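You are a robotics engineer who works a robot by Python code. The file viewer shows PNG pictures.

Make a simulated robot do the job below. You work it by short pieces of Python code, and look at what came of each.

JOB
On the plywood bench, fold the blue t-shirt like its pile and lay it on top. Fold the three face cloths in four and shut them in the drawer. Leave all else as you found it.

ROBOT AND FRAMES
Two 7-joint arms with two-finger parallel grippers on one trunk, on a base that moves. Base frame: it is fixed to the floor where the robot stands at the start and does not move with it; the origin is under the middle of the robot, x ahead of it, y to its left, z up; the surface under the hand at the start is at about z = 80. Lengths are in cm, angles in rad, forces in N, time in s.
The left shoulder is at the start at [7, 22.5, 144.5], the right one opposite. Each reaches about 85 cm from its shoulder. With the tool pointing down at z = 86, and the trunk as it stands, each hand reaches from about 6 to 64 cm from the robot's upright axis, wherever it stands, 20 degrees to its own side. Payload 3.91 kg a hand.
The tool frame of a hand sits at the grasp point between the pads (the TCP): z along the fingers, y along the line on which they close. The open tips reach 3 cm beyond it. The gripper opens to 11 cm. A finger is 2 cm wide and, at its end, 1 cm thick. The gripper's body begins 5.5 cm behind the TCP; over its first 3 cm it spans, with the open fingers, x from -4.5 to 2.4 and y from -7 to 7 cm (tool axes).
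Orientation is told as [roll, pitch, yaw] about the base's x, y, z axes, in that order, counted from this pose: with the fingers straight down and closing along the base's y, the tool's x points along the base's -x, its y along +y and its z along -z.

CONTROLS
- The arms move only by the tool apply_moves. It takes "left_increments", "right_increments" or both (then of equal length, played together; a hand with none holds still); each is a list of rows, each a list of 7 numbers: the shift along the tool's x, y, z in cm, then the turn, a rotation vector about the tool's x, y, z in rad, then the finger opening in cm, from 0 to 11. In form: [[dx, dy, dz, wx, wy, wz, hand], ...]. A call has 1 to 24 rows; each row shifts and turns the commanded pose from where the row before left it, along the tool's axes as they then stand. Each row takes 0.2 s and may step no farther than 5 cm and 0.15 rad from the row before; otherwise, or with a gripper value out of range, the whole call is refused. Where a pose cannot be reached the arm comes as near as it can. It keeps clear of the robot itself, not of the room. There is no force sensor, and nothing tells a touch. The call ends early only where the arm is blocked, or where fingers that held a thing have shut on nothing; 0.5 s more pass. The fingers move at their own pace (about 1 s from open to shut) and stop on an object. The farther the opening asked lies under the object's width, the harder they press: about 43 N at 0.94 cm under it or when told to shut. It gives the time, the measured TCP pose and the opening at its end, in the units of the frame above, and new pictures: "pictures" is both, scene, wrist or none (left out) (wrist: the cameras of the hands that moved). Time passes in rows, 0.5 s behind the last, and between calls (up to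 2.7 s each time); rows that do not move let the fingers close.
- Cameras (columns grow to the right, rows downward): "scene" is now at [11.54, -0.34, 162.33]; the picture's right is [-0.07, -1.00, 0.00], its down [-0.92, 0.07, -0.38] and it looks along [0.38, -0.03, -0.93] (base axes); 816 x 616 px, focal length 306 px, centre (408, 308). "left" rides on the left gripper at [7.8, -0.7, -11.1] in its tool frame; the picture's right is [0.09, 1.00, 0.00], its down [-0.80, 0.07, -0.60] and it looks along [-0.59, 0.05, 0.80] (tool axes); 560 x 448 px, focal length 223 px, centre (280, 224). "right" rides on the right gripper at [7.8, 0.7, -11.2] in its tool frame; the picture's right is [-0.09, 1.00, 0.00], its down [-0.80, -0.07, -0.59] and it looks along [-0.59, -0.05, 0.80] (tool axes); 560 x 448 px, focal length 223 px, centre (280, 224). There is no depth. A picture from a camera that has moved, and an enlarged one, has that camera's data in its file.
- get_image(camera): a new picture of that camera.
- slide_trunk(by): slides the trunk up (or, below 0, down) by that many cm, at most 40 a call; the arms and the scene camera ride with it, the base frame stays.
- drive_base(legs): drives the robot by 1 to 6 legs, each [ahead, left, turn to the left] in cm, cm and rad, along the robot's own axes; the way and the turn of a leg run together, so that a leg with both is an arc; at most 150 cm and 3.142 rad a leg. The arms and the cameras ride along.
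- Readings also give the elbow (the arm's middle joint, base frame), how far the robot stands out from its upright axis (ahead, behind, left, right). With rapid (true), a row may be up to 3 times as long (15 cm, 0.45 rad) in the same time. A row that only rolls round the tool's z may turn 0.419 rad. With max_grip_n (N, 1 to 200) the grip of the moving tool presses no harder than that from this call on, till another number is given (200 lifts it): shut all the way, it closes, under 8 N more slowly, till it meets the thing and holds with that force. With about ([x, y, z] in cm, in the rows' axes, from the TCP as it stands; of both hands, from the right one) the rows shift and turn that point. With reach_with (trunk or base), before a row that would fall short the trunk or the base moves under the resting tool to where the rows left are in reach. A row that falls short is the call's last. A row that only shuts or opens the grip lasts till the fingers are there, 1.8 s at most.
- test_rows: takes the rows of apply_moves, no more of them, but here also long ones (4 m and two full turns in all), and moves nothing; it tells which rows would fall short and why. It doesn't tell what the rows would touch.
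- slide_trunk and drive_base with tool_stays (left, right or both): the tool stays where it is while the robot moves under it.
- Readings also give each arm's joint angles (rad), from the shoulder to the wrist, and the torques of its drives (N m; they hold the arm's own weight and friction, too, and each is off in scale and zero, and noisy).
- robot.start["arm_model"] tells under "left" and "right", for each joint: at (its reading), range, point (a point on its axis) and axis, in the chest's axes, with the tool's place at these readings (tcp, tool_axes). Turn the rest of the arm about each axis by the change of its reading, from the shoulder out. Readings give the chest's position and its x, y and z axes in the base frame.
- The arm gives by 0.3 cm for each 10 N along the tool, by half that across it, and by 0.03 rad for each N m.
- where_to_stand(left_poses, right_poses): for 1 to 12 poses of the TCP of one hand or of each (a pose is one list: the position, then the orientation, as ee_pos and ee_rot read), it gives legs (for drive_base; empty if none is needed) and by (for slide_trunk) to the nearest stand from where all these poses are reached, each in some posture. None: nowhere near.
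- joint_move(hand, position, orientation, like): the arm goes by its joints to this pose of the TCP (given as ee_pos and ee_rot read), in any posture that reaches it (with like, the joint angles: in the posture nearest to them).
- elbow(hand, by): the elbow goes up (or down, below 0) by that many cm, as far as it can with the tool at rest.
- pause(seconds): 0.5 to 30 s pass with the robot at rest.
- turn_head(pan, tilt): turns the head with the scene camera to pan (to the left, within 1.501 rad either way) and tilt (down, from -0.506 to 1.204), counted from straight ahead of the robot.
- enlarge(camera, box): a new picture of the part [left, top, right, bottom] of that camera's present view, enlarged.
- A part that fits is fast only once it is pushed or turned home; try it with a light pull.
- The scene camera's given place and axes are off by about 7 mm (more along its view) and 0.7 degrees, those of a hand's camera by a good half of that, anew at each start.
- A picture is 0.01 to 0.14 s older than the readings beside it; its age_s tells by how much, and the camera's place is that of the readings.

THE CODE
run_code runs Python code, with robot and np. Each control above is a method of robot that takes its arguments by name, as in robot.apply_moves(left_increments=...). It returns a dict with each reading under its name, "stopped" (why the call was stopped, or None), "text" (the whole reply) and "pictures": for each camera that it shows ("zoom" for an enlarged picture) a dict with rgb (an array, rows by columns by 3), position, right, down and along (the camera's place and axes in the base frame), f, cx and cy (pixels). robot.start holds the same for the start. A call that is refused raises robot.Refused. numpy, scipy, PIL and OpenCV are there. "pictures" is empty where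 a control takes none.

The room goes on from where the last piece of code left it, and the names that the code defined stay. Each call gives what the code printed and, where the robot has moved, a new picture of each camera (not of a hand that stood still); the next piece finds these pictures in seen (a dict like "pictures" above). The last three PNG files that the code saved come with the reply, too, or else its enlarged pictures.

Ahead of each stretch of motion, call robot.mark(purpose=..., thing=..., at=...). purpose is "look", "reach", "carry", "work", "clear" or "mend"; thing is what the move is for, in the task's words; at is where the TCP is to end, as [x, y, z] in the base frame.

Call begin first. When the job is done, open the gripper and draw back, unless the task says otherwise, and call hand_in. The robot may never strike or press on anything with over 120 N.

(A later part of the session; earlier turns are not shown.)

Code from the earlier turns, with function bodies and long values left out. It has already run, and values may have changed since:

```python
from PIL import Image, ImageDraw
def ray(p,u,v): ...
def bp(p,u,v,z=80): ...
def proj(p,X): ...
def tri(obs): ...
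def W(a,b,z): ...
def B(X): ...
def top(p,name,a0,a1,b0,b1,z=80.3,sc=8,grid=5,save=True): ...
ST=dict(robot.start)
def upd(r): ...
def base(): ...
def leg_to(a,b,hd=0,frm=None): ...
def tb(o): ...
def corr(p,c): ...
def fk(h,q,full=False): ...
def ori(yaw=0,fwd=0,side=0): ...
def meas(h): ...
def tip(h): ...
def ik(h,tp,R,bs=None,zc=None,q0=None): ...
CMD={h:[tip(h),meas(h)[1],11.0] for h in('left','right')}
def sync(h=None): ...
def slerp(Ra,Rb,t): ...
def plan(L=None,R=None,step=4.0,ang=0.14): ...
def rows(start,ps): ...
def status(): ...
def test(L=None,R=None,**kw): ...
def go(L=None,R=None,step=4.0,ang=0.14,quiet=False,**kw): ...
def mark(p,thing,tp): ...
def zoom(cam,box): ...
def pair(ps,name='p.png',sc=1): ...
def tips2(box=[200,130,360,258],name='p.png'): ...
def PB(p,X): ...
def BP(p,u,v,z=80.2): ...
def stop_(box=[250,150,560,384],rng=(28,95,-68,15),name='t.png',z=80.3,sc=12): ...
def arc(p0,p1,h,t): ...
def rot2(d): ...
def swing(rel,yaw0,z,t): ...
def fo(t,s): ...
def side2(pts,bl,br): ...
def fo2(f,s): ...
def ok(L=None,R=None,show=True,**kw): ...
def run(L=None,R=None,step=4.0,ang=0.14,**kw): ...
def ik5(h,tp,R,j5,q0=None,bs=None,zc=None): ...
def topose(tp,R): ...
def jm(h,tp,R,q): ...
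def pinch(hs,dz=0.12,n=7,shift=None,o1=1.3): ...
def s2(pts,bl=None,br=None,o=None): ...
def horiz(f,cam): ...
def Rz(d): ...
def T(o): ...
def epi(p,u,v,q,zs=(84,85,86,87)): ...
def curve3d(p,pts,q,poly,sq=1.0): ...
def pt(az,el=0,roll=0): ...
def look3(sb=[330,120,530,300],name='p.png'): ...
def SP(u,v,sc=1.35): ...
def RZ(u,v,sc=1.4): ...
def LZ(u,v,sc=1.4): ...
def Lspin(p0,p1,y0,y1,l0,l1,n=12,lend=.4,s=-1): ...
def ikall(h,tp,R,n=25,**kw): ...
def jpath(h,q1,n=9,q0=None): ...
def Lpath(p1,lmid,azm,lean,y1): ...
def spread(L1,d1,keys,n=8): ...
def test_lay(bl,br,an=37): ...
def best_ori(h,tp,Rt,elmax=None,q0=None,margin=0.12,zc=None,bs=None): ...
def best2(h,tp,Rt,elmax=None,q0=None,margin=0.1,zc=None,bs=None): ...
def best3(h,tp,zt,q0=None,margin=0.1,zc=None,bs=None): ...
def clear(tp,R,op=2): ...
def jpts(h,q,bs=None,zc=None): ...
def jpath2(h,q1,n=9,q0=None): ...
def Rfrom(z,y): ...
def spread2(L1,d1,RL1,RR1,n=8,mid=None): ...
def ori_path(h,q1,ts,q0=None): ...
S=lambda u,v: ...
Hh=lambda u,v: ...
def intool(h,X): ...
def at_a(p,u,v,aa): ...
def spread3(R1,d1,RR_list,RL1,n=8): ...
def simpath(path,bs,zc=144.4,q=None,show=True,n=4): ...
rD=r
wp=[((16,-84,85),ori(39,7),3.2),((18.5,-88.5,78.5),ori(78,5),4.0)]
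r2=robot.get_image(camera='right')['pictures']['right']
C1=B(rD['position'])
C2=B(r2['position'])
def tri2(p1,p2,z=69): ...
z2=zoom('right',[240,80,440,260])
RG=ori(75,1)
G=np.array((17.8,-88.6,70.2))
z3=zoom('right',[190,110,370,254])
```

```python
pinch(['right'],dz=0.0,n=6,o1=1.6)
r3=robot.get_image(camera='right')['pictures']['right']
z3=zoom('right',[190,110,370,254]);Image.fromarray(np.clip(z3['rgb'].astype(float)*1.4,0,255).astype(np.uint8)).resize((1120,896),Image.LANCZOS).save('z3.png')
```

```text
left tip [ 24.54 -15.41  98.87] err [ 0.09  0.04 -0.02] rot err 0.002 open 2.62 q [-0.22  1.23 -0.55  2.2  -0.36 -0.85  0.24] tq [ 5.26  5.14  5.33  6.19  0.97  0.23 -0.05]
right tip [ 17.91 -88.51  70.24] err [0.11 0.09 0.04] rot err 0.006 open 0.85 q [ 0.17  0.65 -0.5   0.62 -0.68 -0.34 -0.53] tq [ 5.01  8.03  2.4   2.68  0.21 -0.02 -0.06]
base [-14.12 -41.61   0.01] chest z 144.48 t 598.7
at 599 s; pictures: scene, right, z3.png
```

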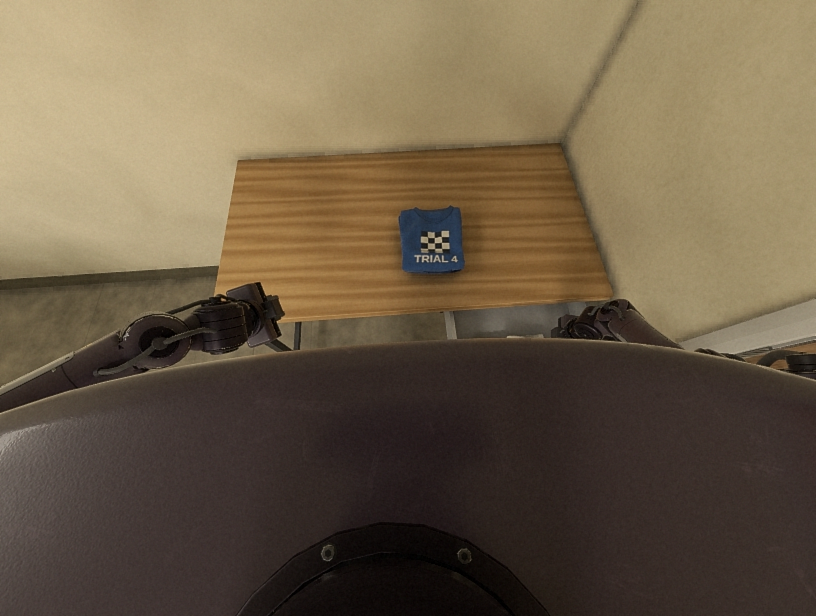

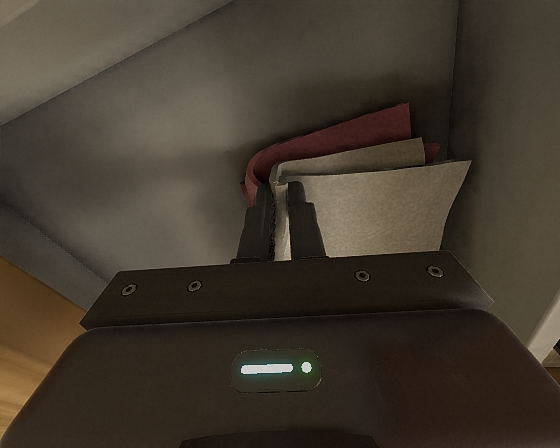

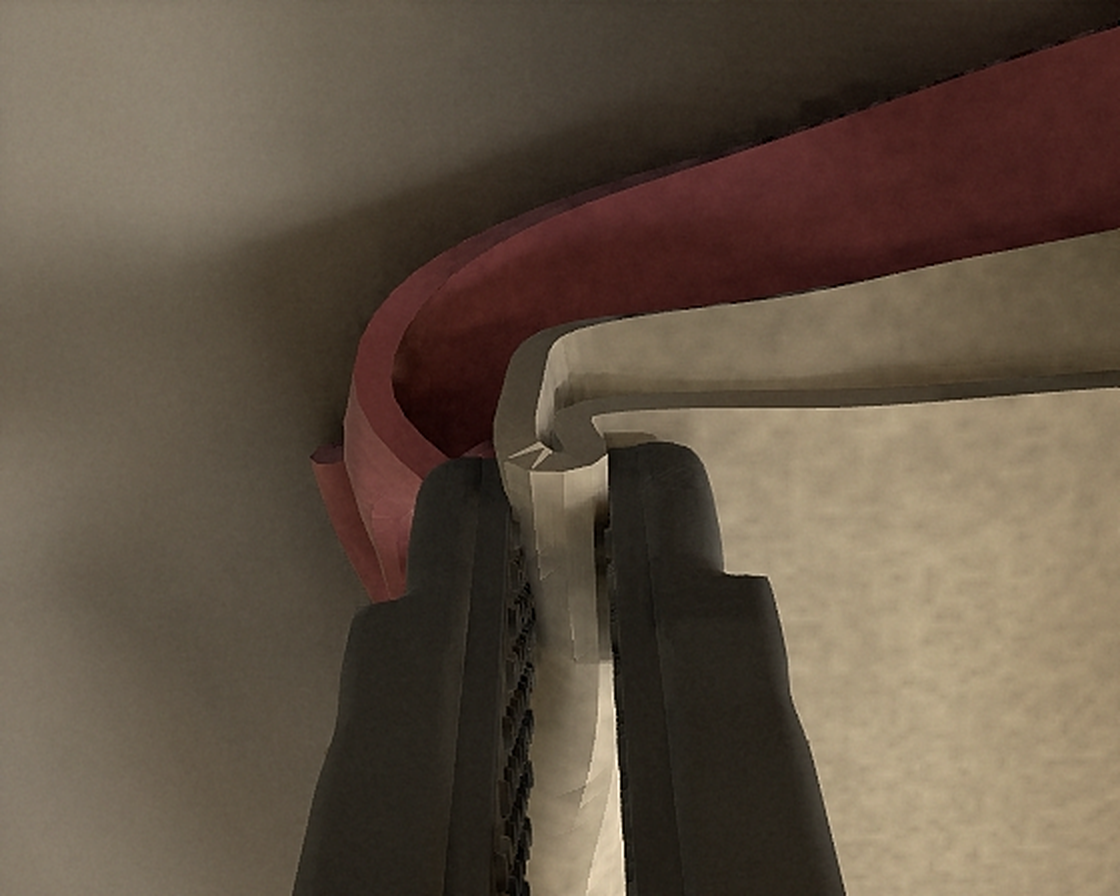

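```python
wp=[((18.4,-87.9,72.6),ori(77,3),0,2),((19.9,-86.2,73.8),ori(82,7),0,3),((21.2,-84.8,73.0),ori(88,10),0,3),((21.4,-84.9,71.6),ori(89,10),0,2)]
mark('work','white face cloth',wp[-1][0])
run(R=wp)
r4=robot.get_image(camera='right')['pictures']['right']
z4=zoom('right',[210,70,510,290]);Image.fromarray(np.clip(z4['rgb'].astype(float)*1.4,0,255).astype(np.uint8)).resize((1200,880),Image.LANCZOS).save('z3.png')
top(r4,'t.png',2,27,-97,-70,z=69.5,sc=36,grid=1);
```

```text
left tip [ 24.57 -15.39  98.86] err [ 0.12  0.06 -0.03] rot err 0.002 open 2.62 q [-0.22  1.23 -0.55  2.2  -0.36 -0.85  0.24] tq [ 4.8   5.69  5.7   6.33  1.09  0.22 -0.08]
right tip [ 21.53 -84.77  71.66] err [0.13 0.13 0.06] rot err 0.006 open 0.88 q [ 0.05  0.71 -0.57  0.91 -0.53 -0.33 -0.61] tq [ 4.77  7.76  3.32  3.43  0.48  0.24 -0.06]
base [-14.12 -41.61   0.01] chest z 144.48 t 601.2
at 601 s; pictures: scene, right, z3.png, t.png
```

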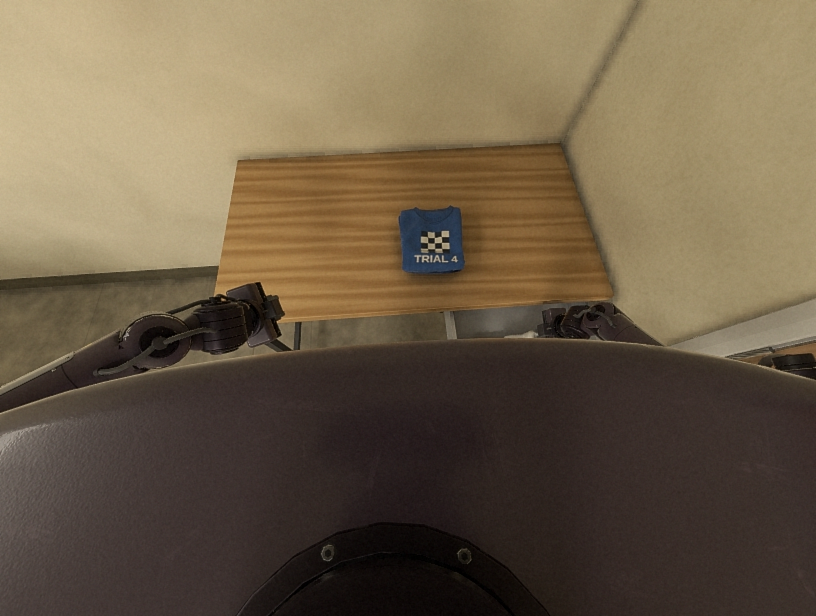

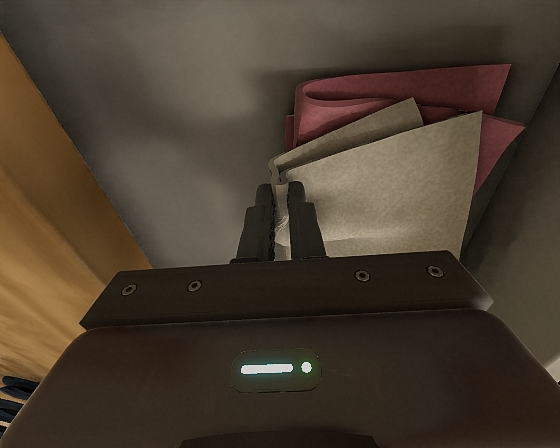

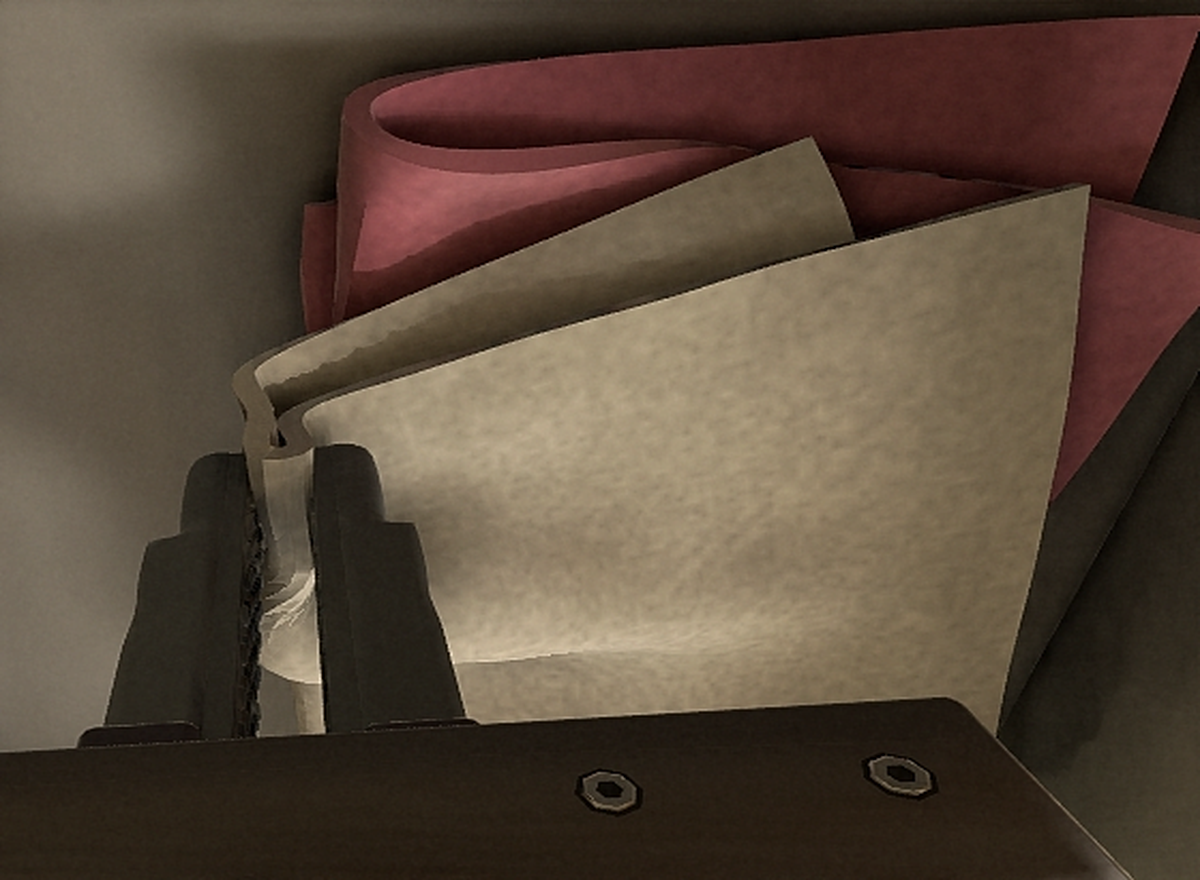

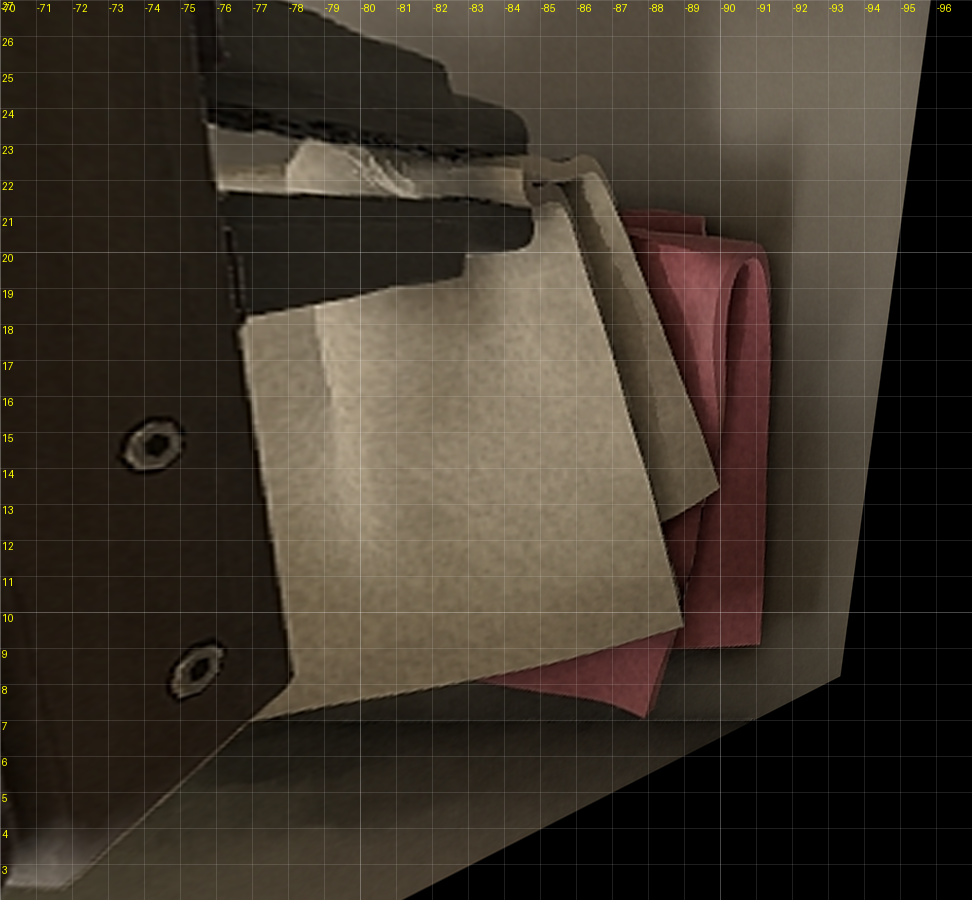

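```python
zs=zoom('scene',[470,295,590,355]);Image.fromarray(zs['rgb']).resize((1200,600),Image.LANCZOS).save('z.png')
top(zs,'t.png',15,32,-97,-65,z=71,sc=30,grid=1);
```

```text
at 601 s; pictures: z.png, t.png
```

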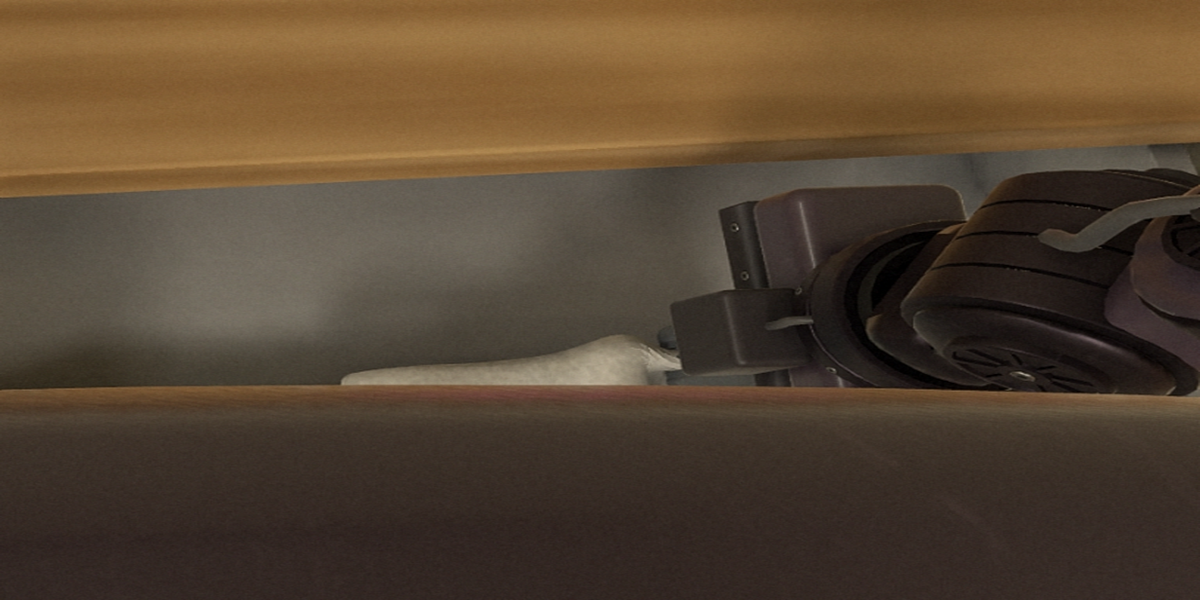

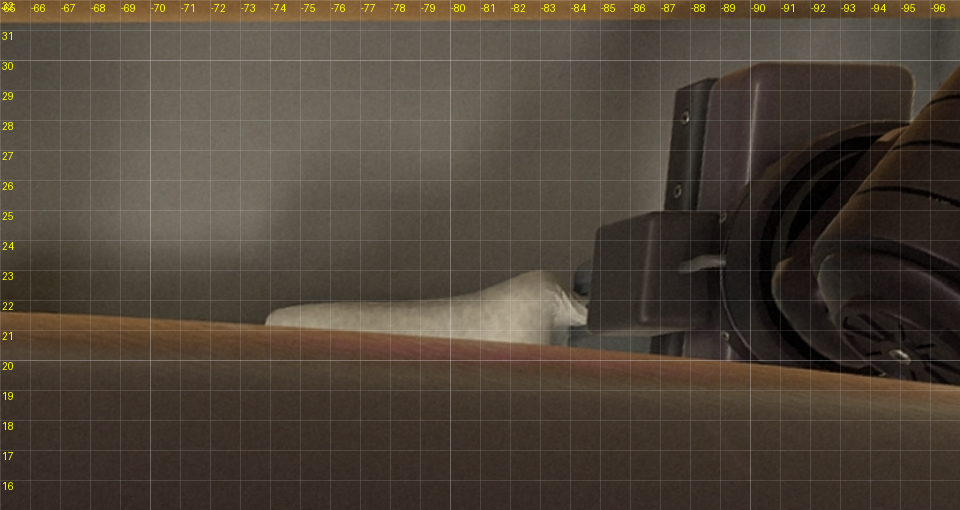

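```python
wp=[((20.8,-86.3,71.4),ori(85,10),0,3),((20.8,-86.3,71.5),None,2.8,3),((20.4,-86.6,75.5),None,2.8,3),((14,-85,83),ori(88,14),2.8)]
mark('clear','white face cloth',wp[-1][0])
run(R=wp)
r5=robot.get_image(camera='right')['pictures']['right']
Image.fromarray(r5['rgb']).resize((1120,896)).save('r.png')
top(r5,'t.png',2,27,-97,-58,z=70,sc=28,grid=1);print(B(r5['position']))
```

```text
left tip [ 24.53 -15.39  98.87] err [ 0.08  0.06 -0.02] rot err 0.000 open 2.62 q [-0.22  1.23 -0.55  2.2  -0.37 -0.85  0.24] tq [ 5.88  4.76  5.72  5.81  0.9   0.2  -0.09]
right tip [ 14.14 -84.87  83.09] err [0.14 0.13 0.09] rot err 0.006 open 2.75 q [-0.57  1.13 -0.29  1.64 -0.43 -0.37 -0.27] tq [ 2.35  7.3   3.99  2.91  0.54  0.28 -0.13]
base [-14.13 -41.61   0.01] chest z 144.36 t 604.0
[  9.86 -92.61  96.55]
at 604 s; pictures: scene, right, r.png, t.png
```

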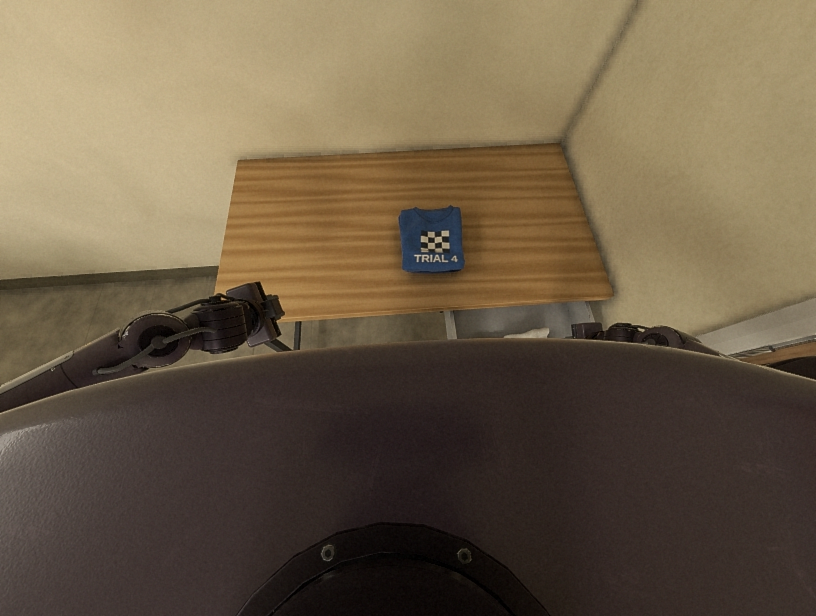

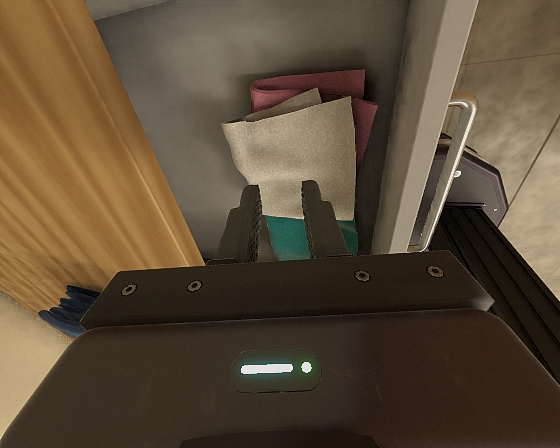

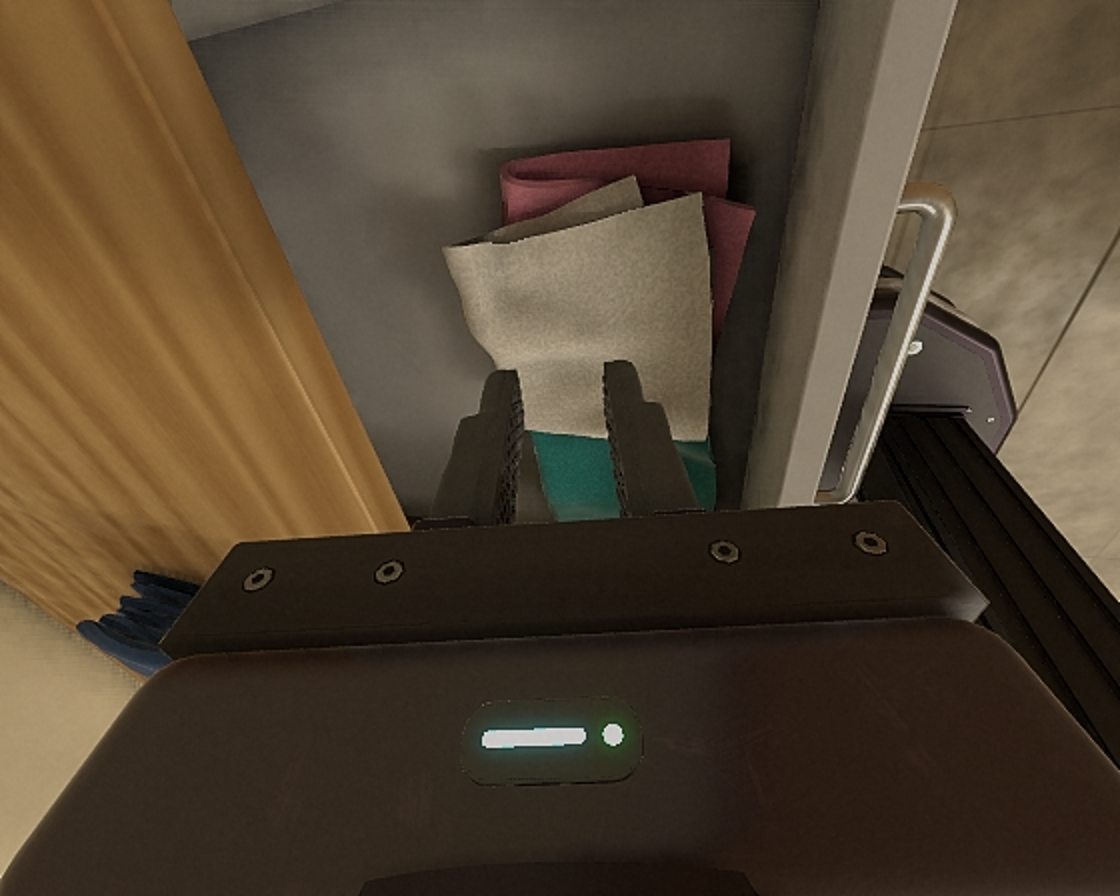

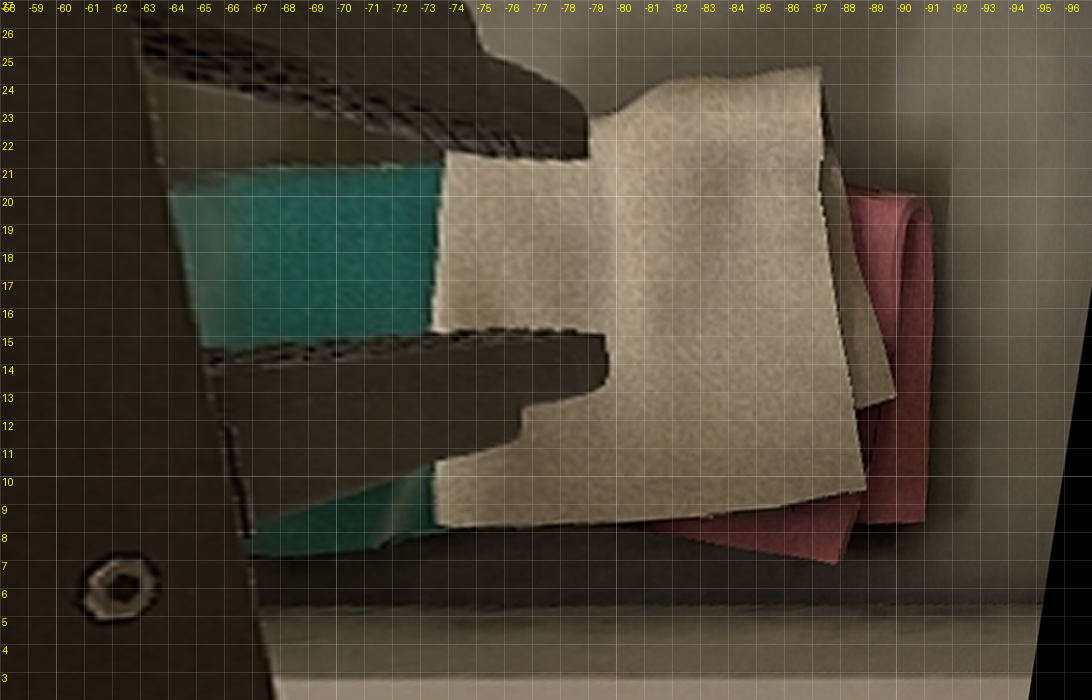

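```python
zs=zoom('scene',[470,295,590,355]);Image.fromarray(zs['rgb']).resize((1200,600),Image.LANCZOS).save('z.png')
top(zs,'t.png',15,32,-97,-65,z=70,sc=30,grid=1);
z5=zoom('right',[205,60,385,240]);Image.fromarray(np.clip(z5['rgb'].astype(float)*1.3,0,255).astype(np.uint8)).resize((1080,1080),Image.LANCZOS).save('z3.png')
print(B(zs['position']))
```

```text
[ -3.76 -42.21 162.09]
at 604 s; pictures: z.png, t.png, z3.png
```

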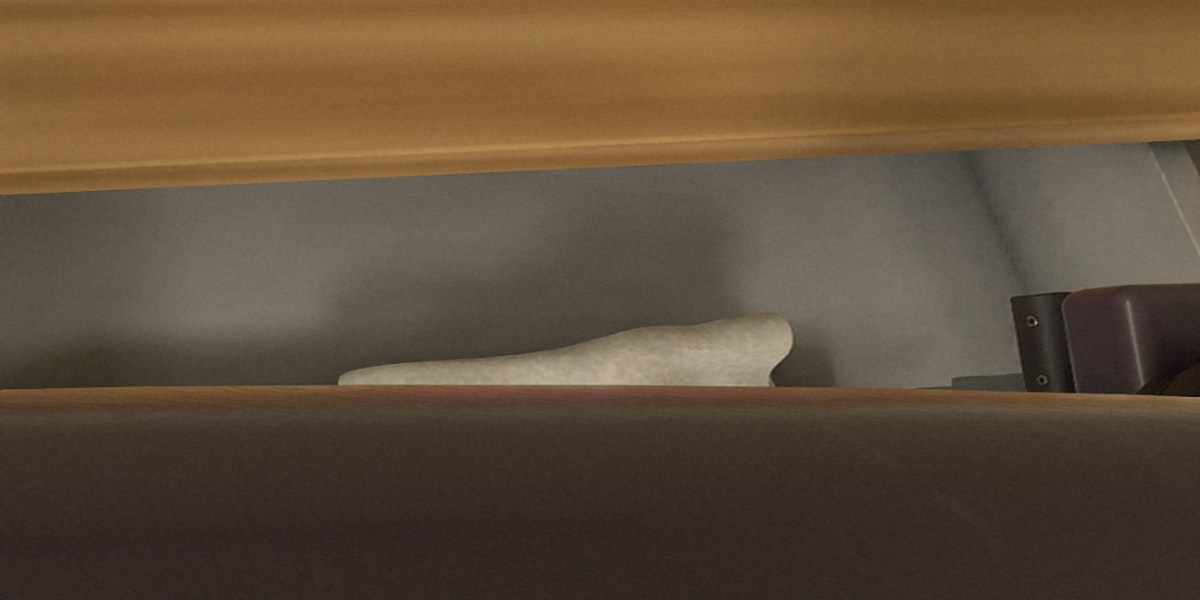

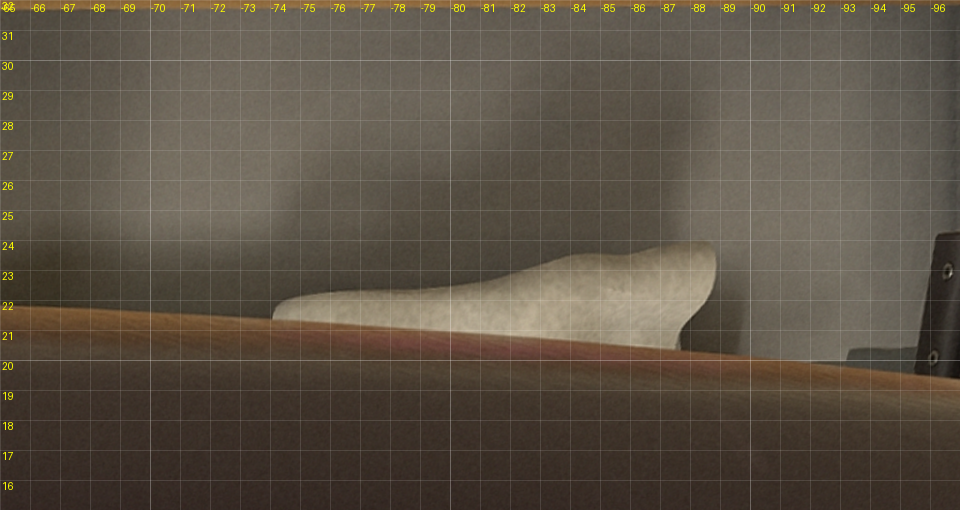

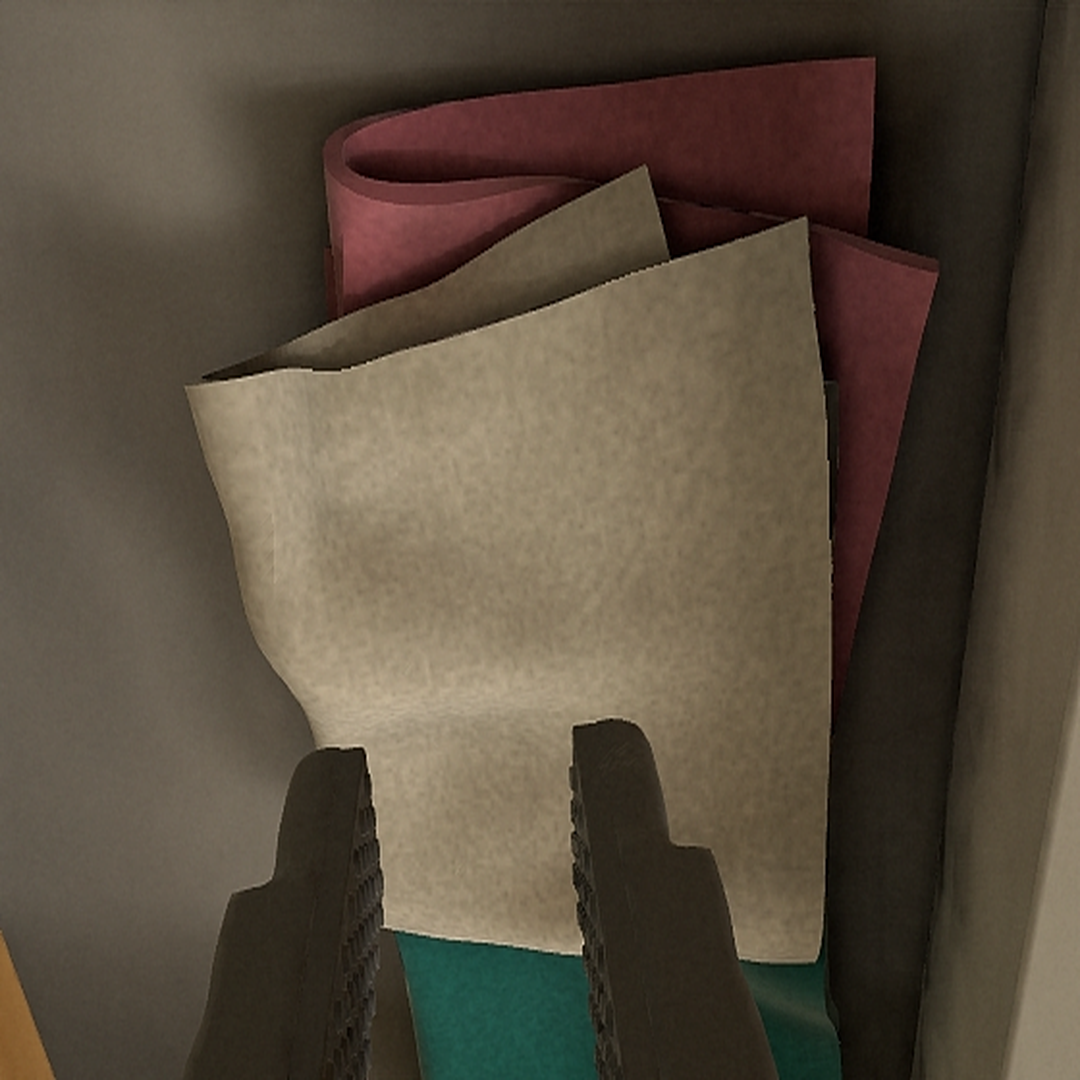

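```python
wp=[((13,-79,81),ori(40,6),3.8),((12.3,-75.3,76.5),ori(0,0),4.6)]
mark('mend','white face cloth',(12.3,-75,70))
run(R=wp)
r6=robot.get_image(camera='right')['pictures']['right']
z6=zoom('right',[130,40,430,250]);Image.fromarray(np.clip(z6['rgb'].astype(float)*1.4,0,255).astype(np.uint8)).resize((1300,910),Image.LANCZOS).save('z3.png')
top(r6,'t.png',2,27,-97,-58,z=70,sc=28,grid=1);print(B(r6['position']))
```

```text
left tip [ 24.54 -15.33  98.85] err [ 0.09  0.12 -0.04] rot err 0.002 open 2.62 q [-0.22  1.23 -0.55  2.2  -0.37 -0.85  0.24] tq [ 4.97  4.93  5.56  6.04  1.08  0.28 -0.12]
right tip [ 12.38 -75.16  76.55] err [0.08 0.14 0.05] rot err 0.005 open 4.45 q [-0.39  0.51 -0.07  1.46 -0.7  -0.86  0.84] tq [ 1.71  4.65  2.54  5.59  0.27  0.01 -0.04]
base [-14.12 -41.61   0.01] chest z 144.37 t 606.9
[  4.58 -74.4   90.66]
at 607 s; pictures: scene, right, z3.png, t.png
```

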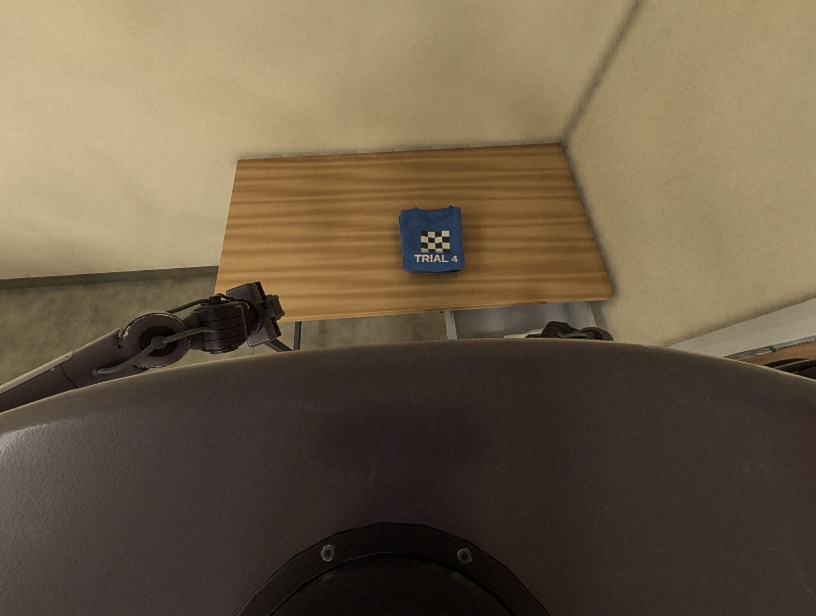

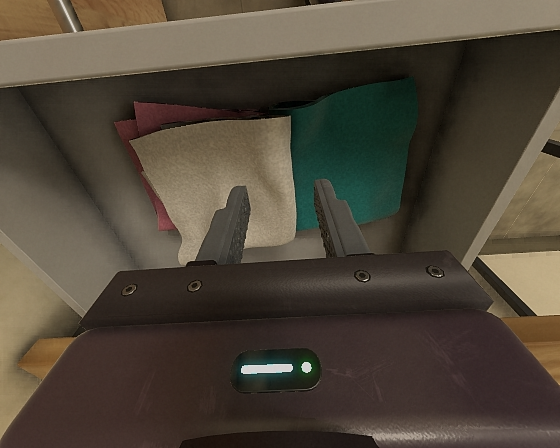

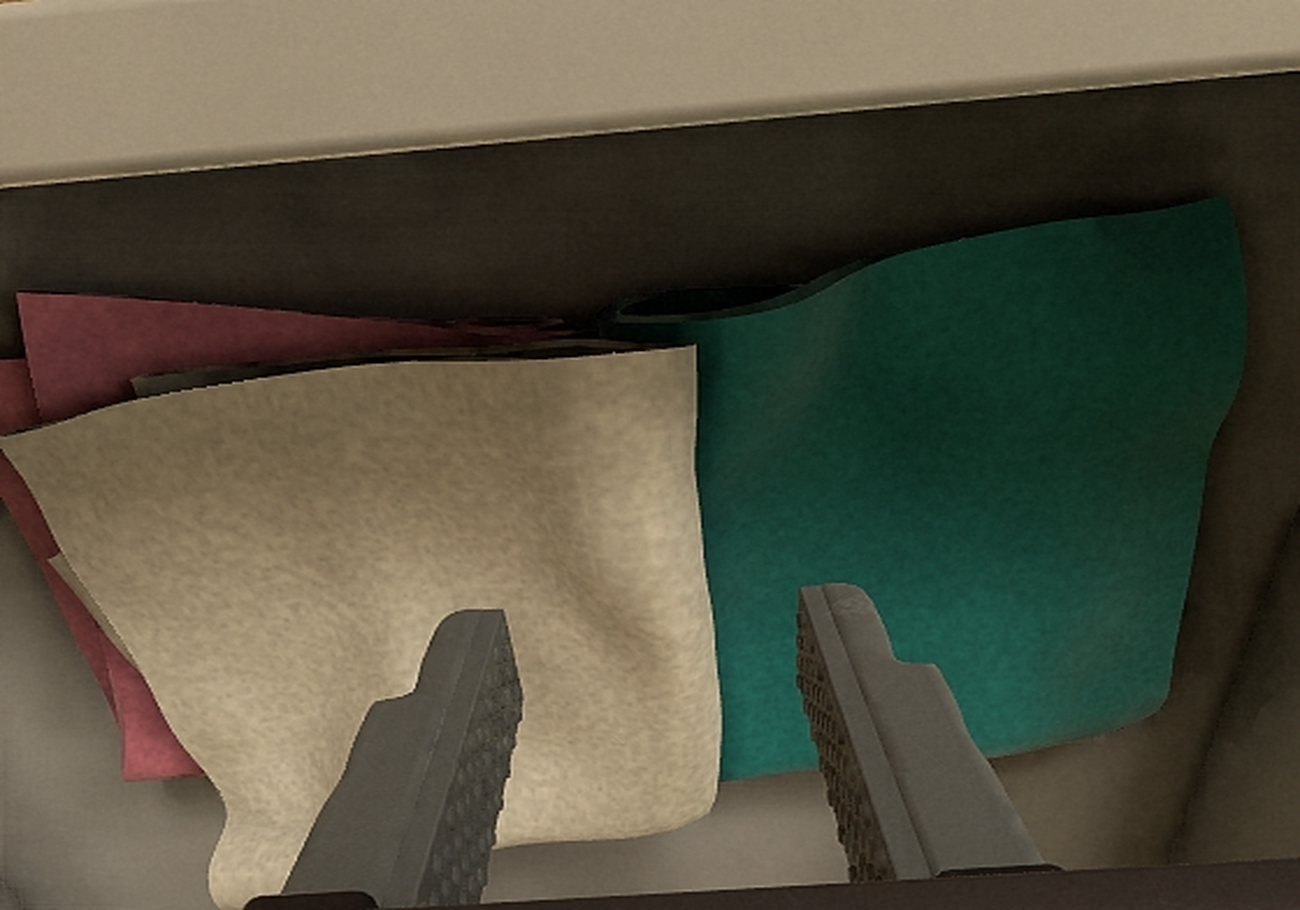

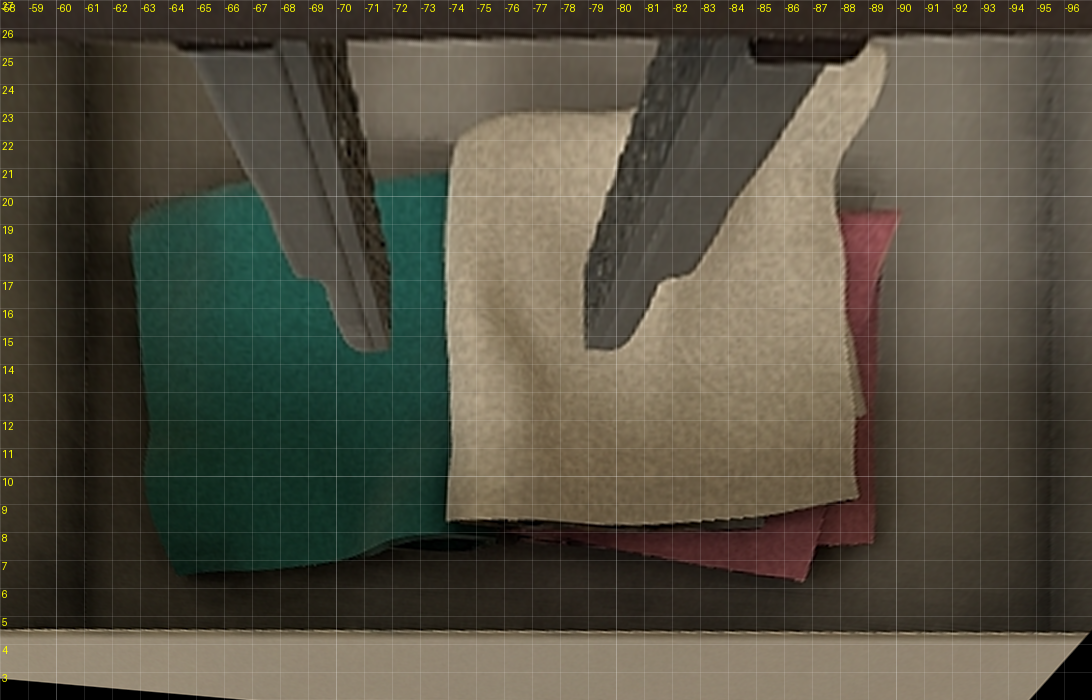

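```python
C1=B(r5['position']);C2=B(r6['position'])
for n,p1,p2 in [('top near',(9.5,-88.9),(9.25,-88.6)),('2nd near',(12.8,-89.95),(12.25,-88.85)),('fold near',(8.3,-73.5),(8.45,-73.9)),('far',(24.6,-87.3),(25.2,-89.3)),('pink top',(6.85,-87.85),(6.3,-86.7)),('pink 2nd',(8.4,-91),(7.65,-89.2))]:
    print(n,tri2(p1,p2,70))
z6=zoom('right',[145,85,325,145]);Image.fromarray(np.clip((z6['rgb'].astype(float)/255)**0.55*330,0,255).astype(np.uint8)).resize((1440,480),Image.LANCZOS).save('z3.png')
z7=zoom('right',[240,90,330,135]);Image.fromarray(np.clip((z7['rgb'].astype(float)/255)**0.55*360,0,255).astype(np.uint8)).resize((1200,600),Image.LANCZOS).save('z.png')
```

```text
top near (array([  9.4, -88.9,  69.6]), 0.16)
2nd near (array([ 12.9, -89.8,  68.6]), 0.18)
fold near (array([  8.3, -73.9,  70.6]), 0.01)
far (array([ 23.3, -87.8,  72.1]), 0.28)
pink top (array([  6.6, -87.6,  68.4]), 0.25)
pink 2nd (array([  8.1, -90.9,  67.6]), 0.27)
at 607 s; pictures: z3.png, z.png
```

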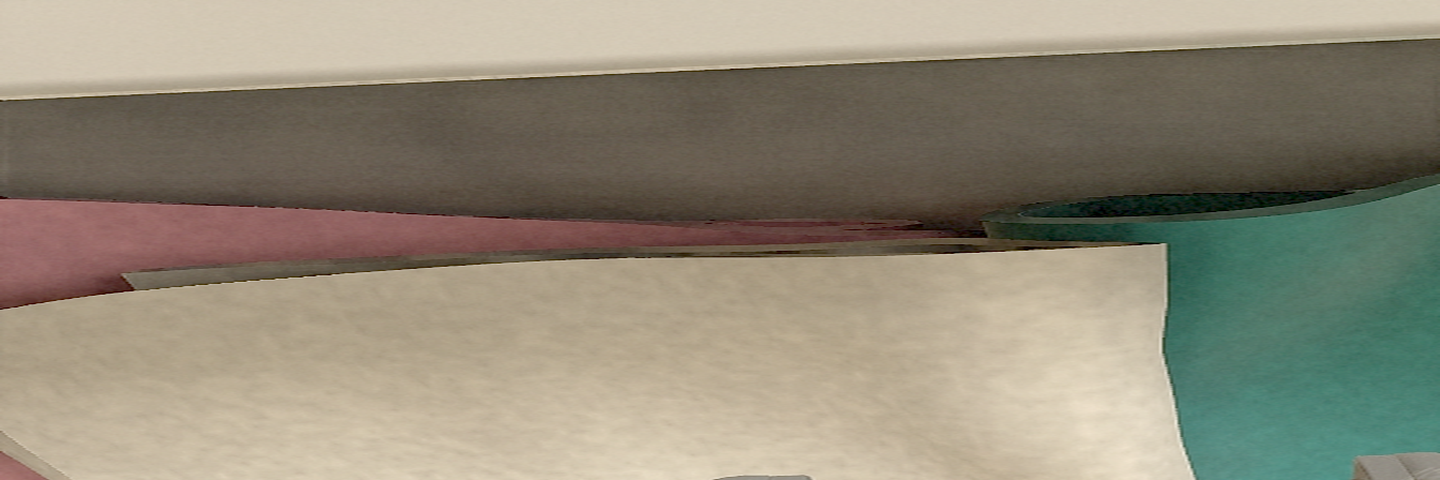

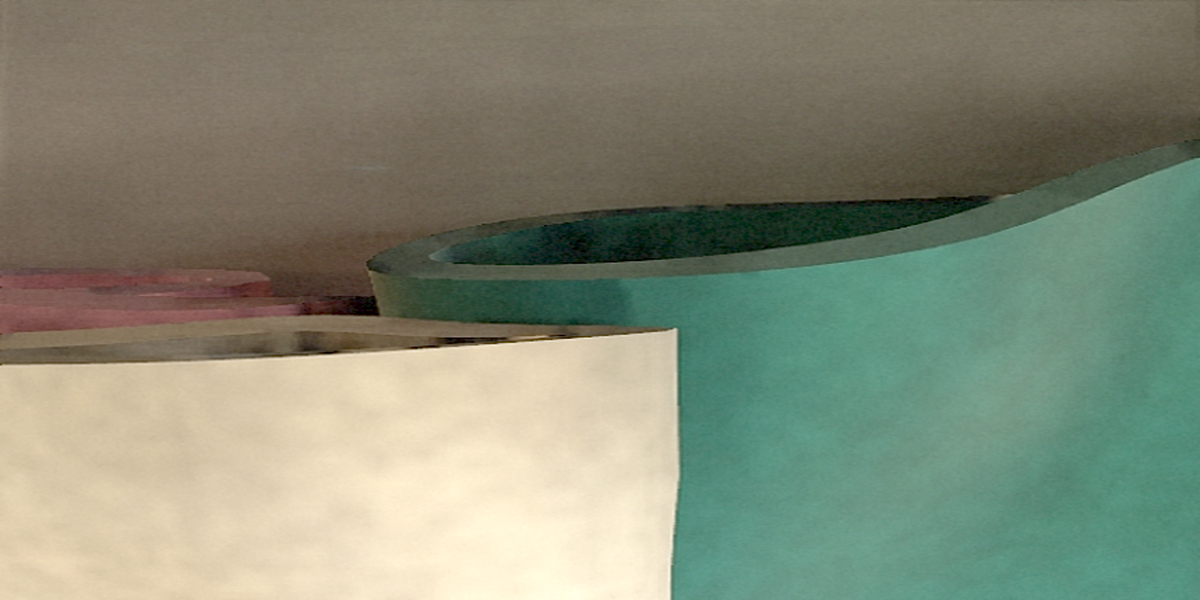

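```python
G=np.array((12.8,-75.7,69.75));RG=ori(0,0)
mark('mend','white face cloth',G)
run(R=[(G+[0,0,2.5],RG,4.6),(G,RG,4.6,3)])
pinch(['right'],dz=0.0,n=6,shift={'right':[0,0.7,0]},o1=1.9)
r7=robot.get_image(camera='right')['pictures']['right']
z7=zoom('right',[40,60,400,260]);Image.fromarray(np.clip(z7['rgb'].astype(float)*1.4,0,255).astype(np.uint8)).resize((1440,800),Image.LANCZOS).save('z3.png')
top(r7,'t.png',2,27,-97,-58,z=69.3,sc=28,grid=1);print(B(r7['position']))
```

```text
left tip [ 24.55 -15.35  98.84] err [ 0.1   0.1  -0.05] rot err 0.002 open 2.62 q [-0.22  1.23 -0.55  2.2  -0.37 -0.85  0.24] tq [ 5.9   4.91  5.28  6.    1.11  0.24 -0.15]
right tip [ 12.87 -75.54  69.81] err [0.07 0.16 0.06] rot err 0.005 open 4.45 q [-0.23  0.46 -0.21  1.13 -0.52 -0.71  0.68] tq [ 2.42  4.63  2.04  5.04  0.28  0.15 -0.1 ]
base [-14.12 -41.61   0.01] chest z 144.37 t 608.2
left tip [ 24.54 -15.36  98.85] err [ 0.09  0.09 -0.04] rot err 0.002 open 2.62 q [-0.22  1.23 -0.55  2.2  -0.37 -0.85  0.24] tq [ 5.49  4.96  5.45  6.41  0.96  0.17 -0.13]
right tip [ 12.86 -74.82  69.86] err [0.06 0.18 0.11] rot err 0.005 open 0.82 q [-0.23  0.45 -0.21  1.14 -0.51 -0.72  0.69] tq [ 2.84  4.19  2.05  4.84  0.08  0.19 -0.07]
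base [-14.12 -41.61   0.01] chest z 144.36 t 610.8
[  5.05 -74.14  83.95]
at 611 s; pictures: scene, right, z3.png, t.png
```

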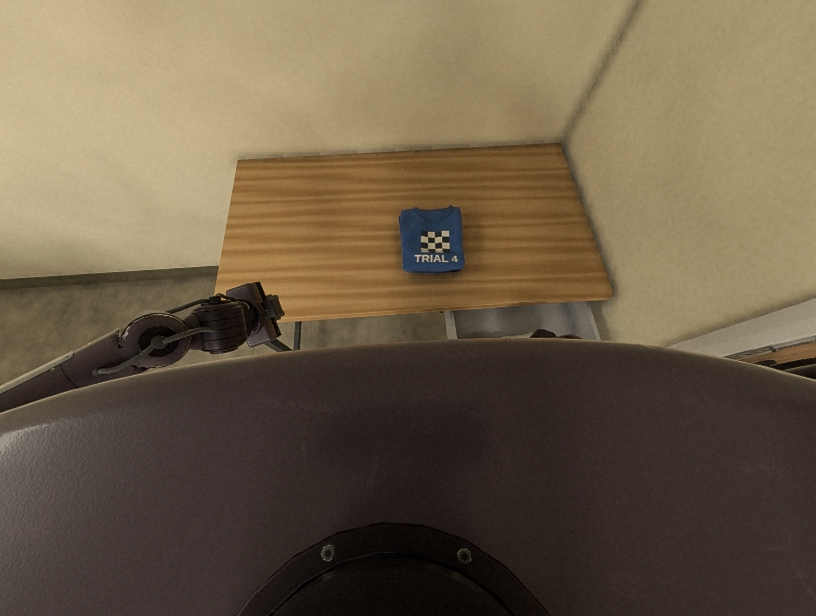

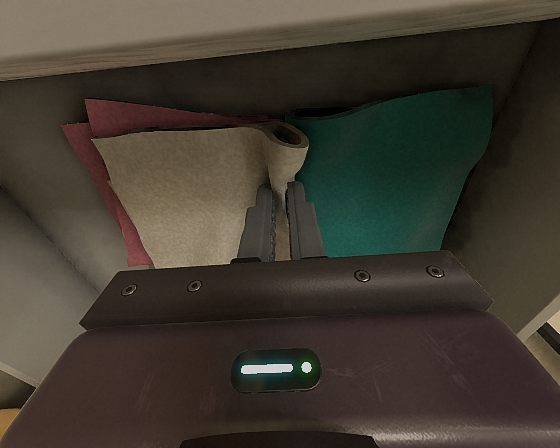

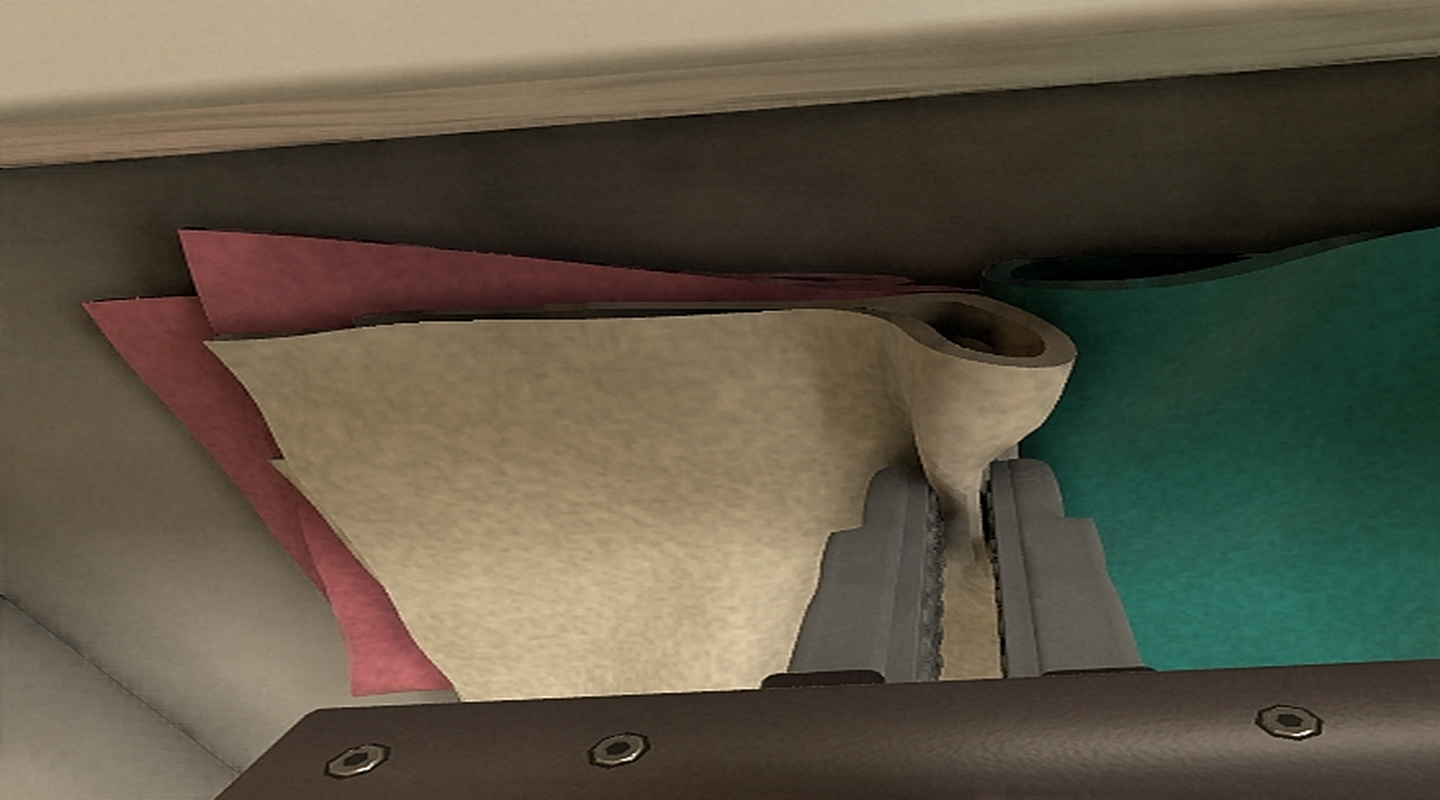

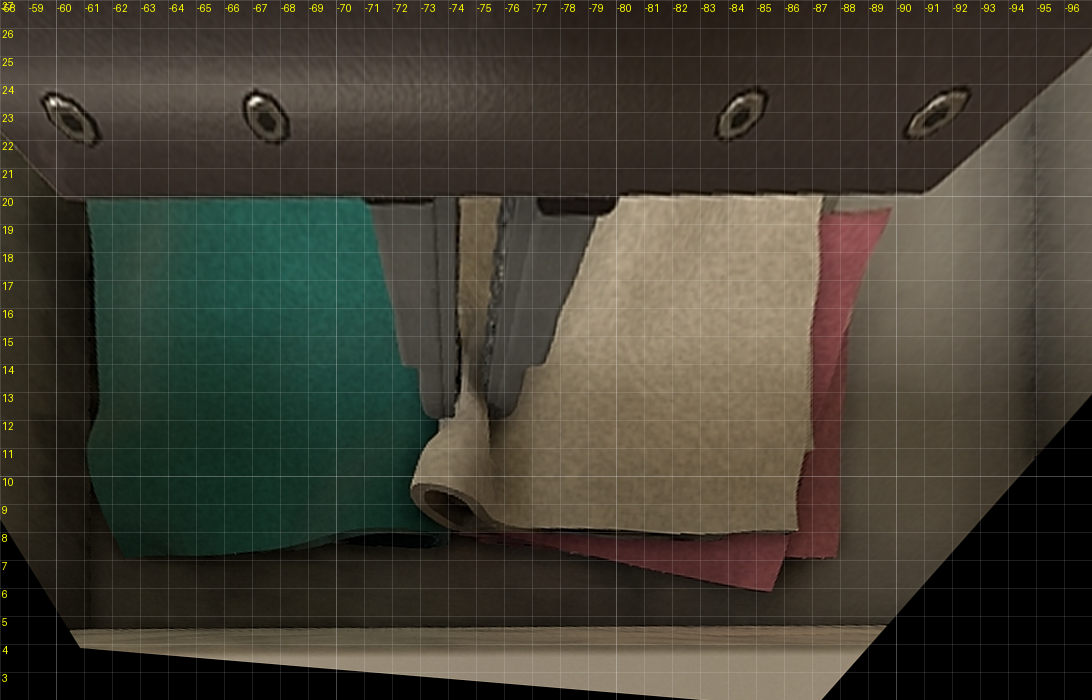

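```python
P=CMD['right'][0].copy()
wp=[(P+[0,1.0,0.5],ori(0,0,-8),0,2),(P+[0,2.1,0.6],ori(0,0,-20),0,3)]
mark('mend','white face cloth',wp[-1][0])
run(R=wp)
r7=robot.get_image(camera='right')['pictures']['right']
z7=zoom('right',[100,60,400,260]);Image.fromarray(np.clip((z7['rgb'].astype(float)/255)**0.7*330,0,255).astype(np.uint8)).resize((1320,880),Image.LANCZOS).save('z3.png')
top(r7,'t.png',2,27,-97,-58,z=69.0,sc=28,grid=1);print(B(r7['position']))
```

```text
left tip [ 24.55 -15.31  98.84] err [ 0.1   0.14 -0.05] rot err 0.002 open 2.62 q [-0.22  1.23 -0.55  2.2  -0.37 -0.85  0.24] tq [ 4.6   5.41  5.53  6.74  1.1   0.26 -0.11]
right tip [ 12.86 -72.74  70.47] err [0.06 0.16 0.12] rot err 0.003 open 0.78 q [-0.17  0.45 -0.63  1.2   0.02 -1.02  0.67] tq [ 3.11  2.97  1.65  5.42  0.49 -0.11 -0.04]
base [-14.12 -41.61   0.01] chest z 144.36 t 612.2
[  5.03 -67.27  83.48]
at 612 s; pictures: scene, right, z3.png, t.png
```

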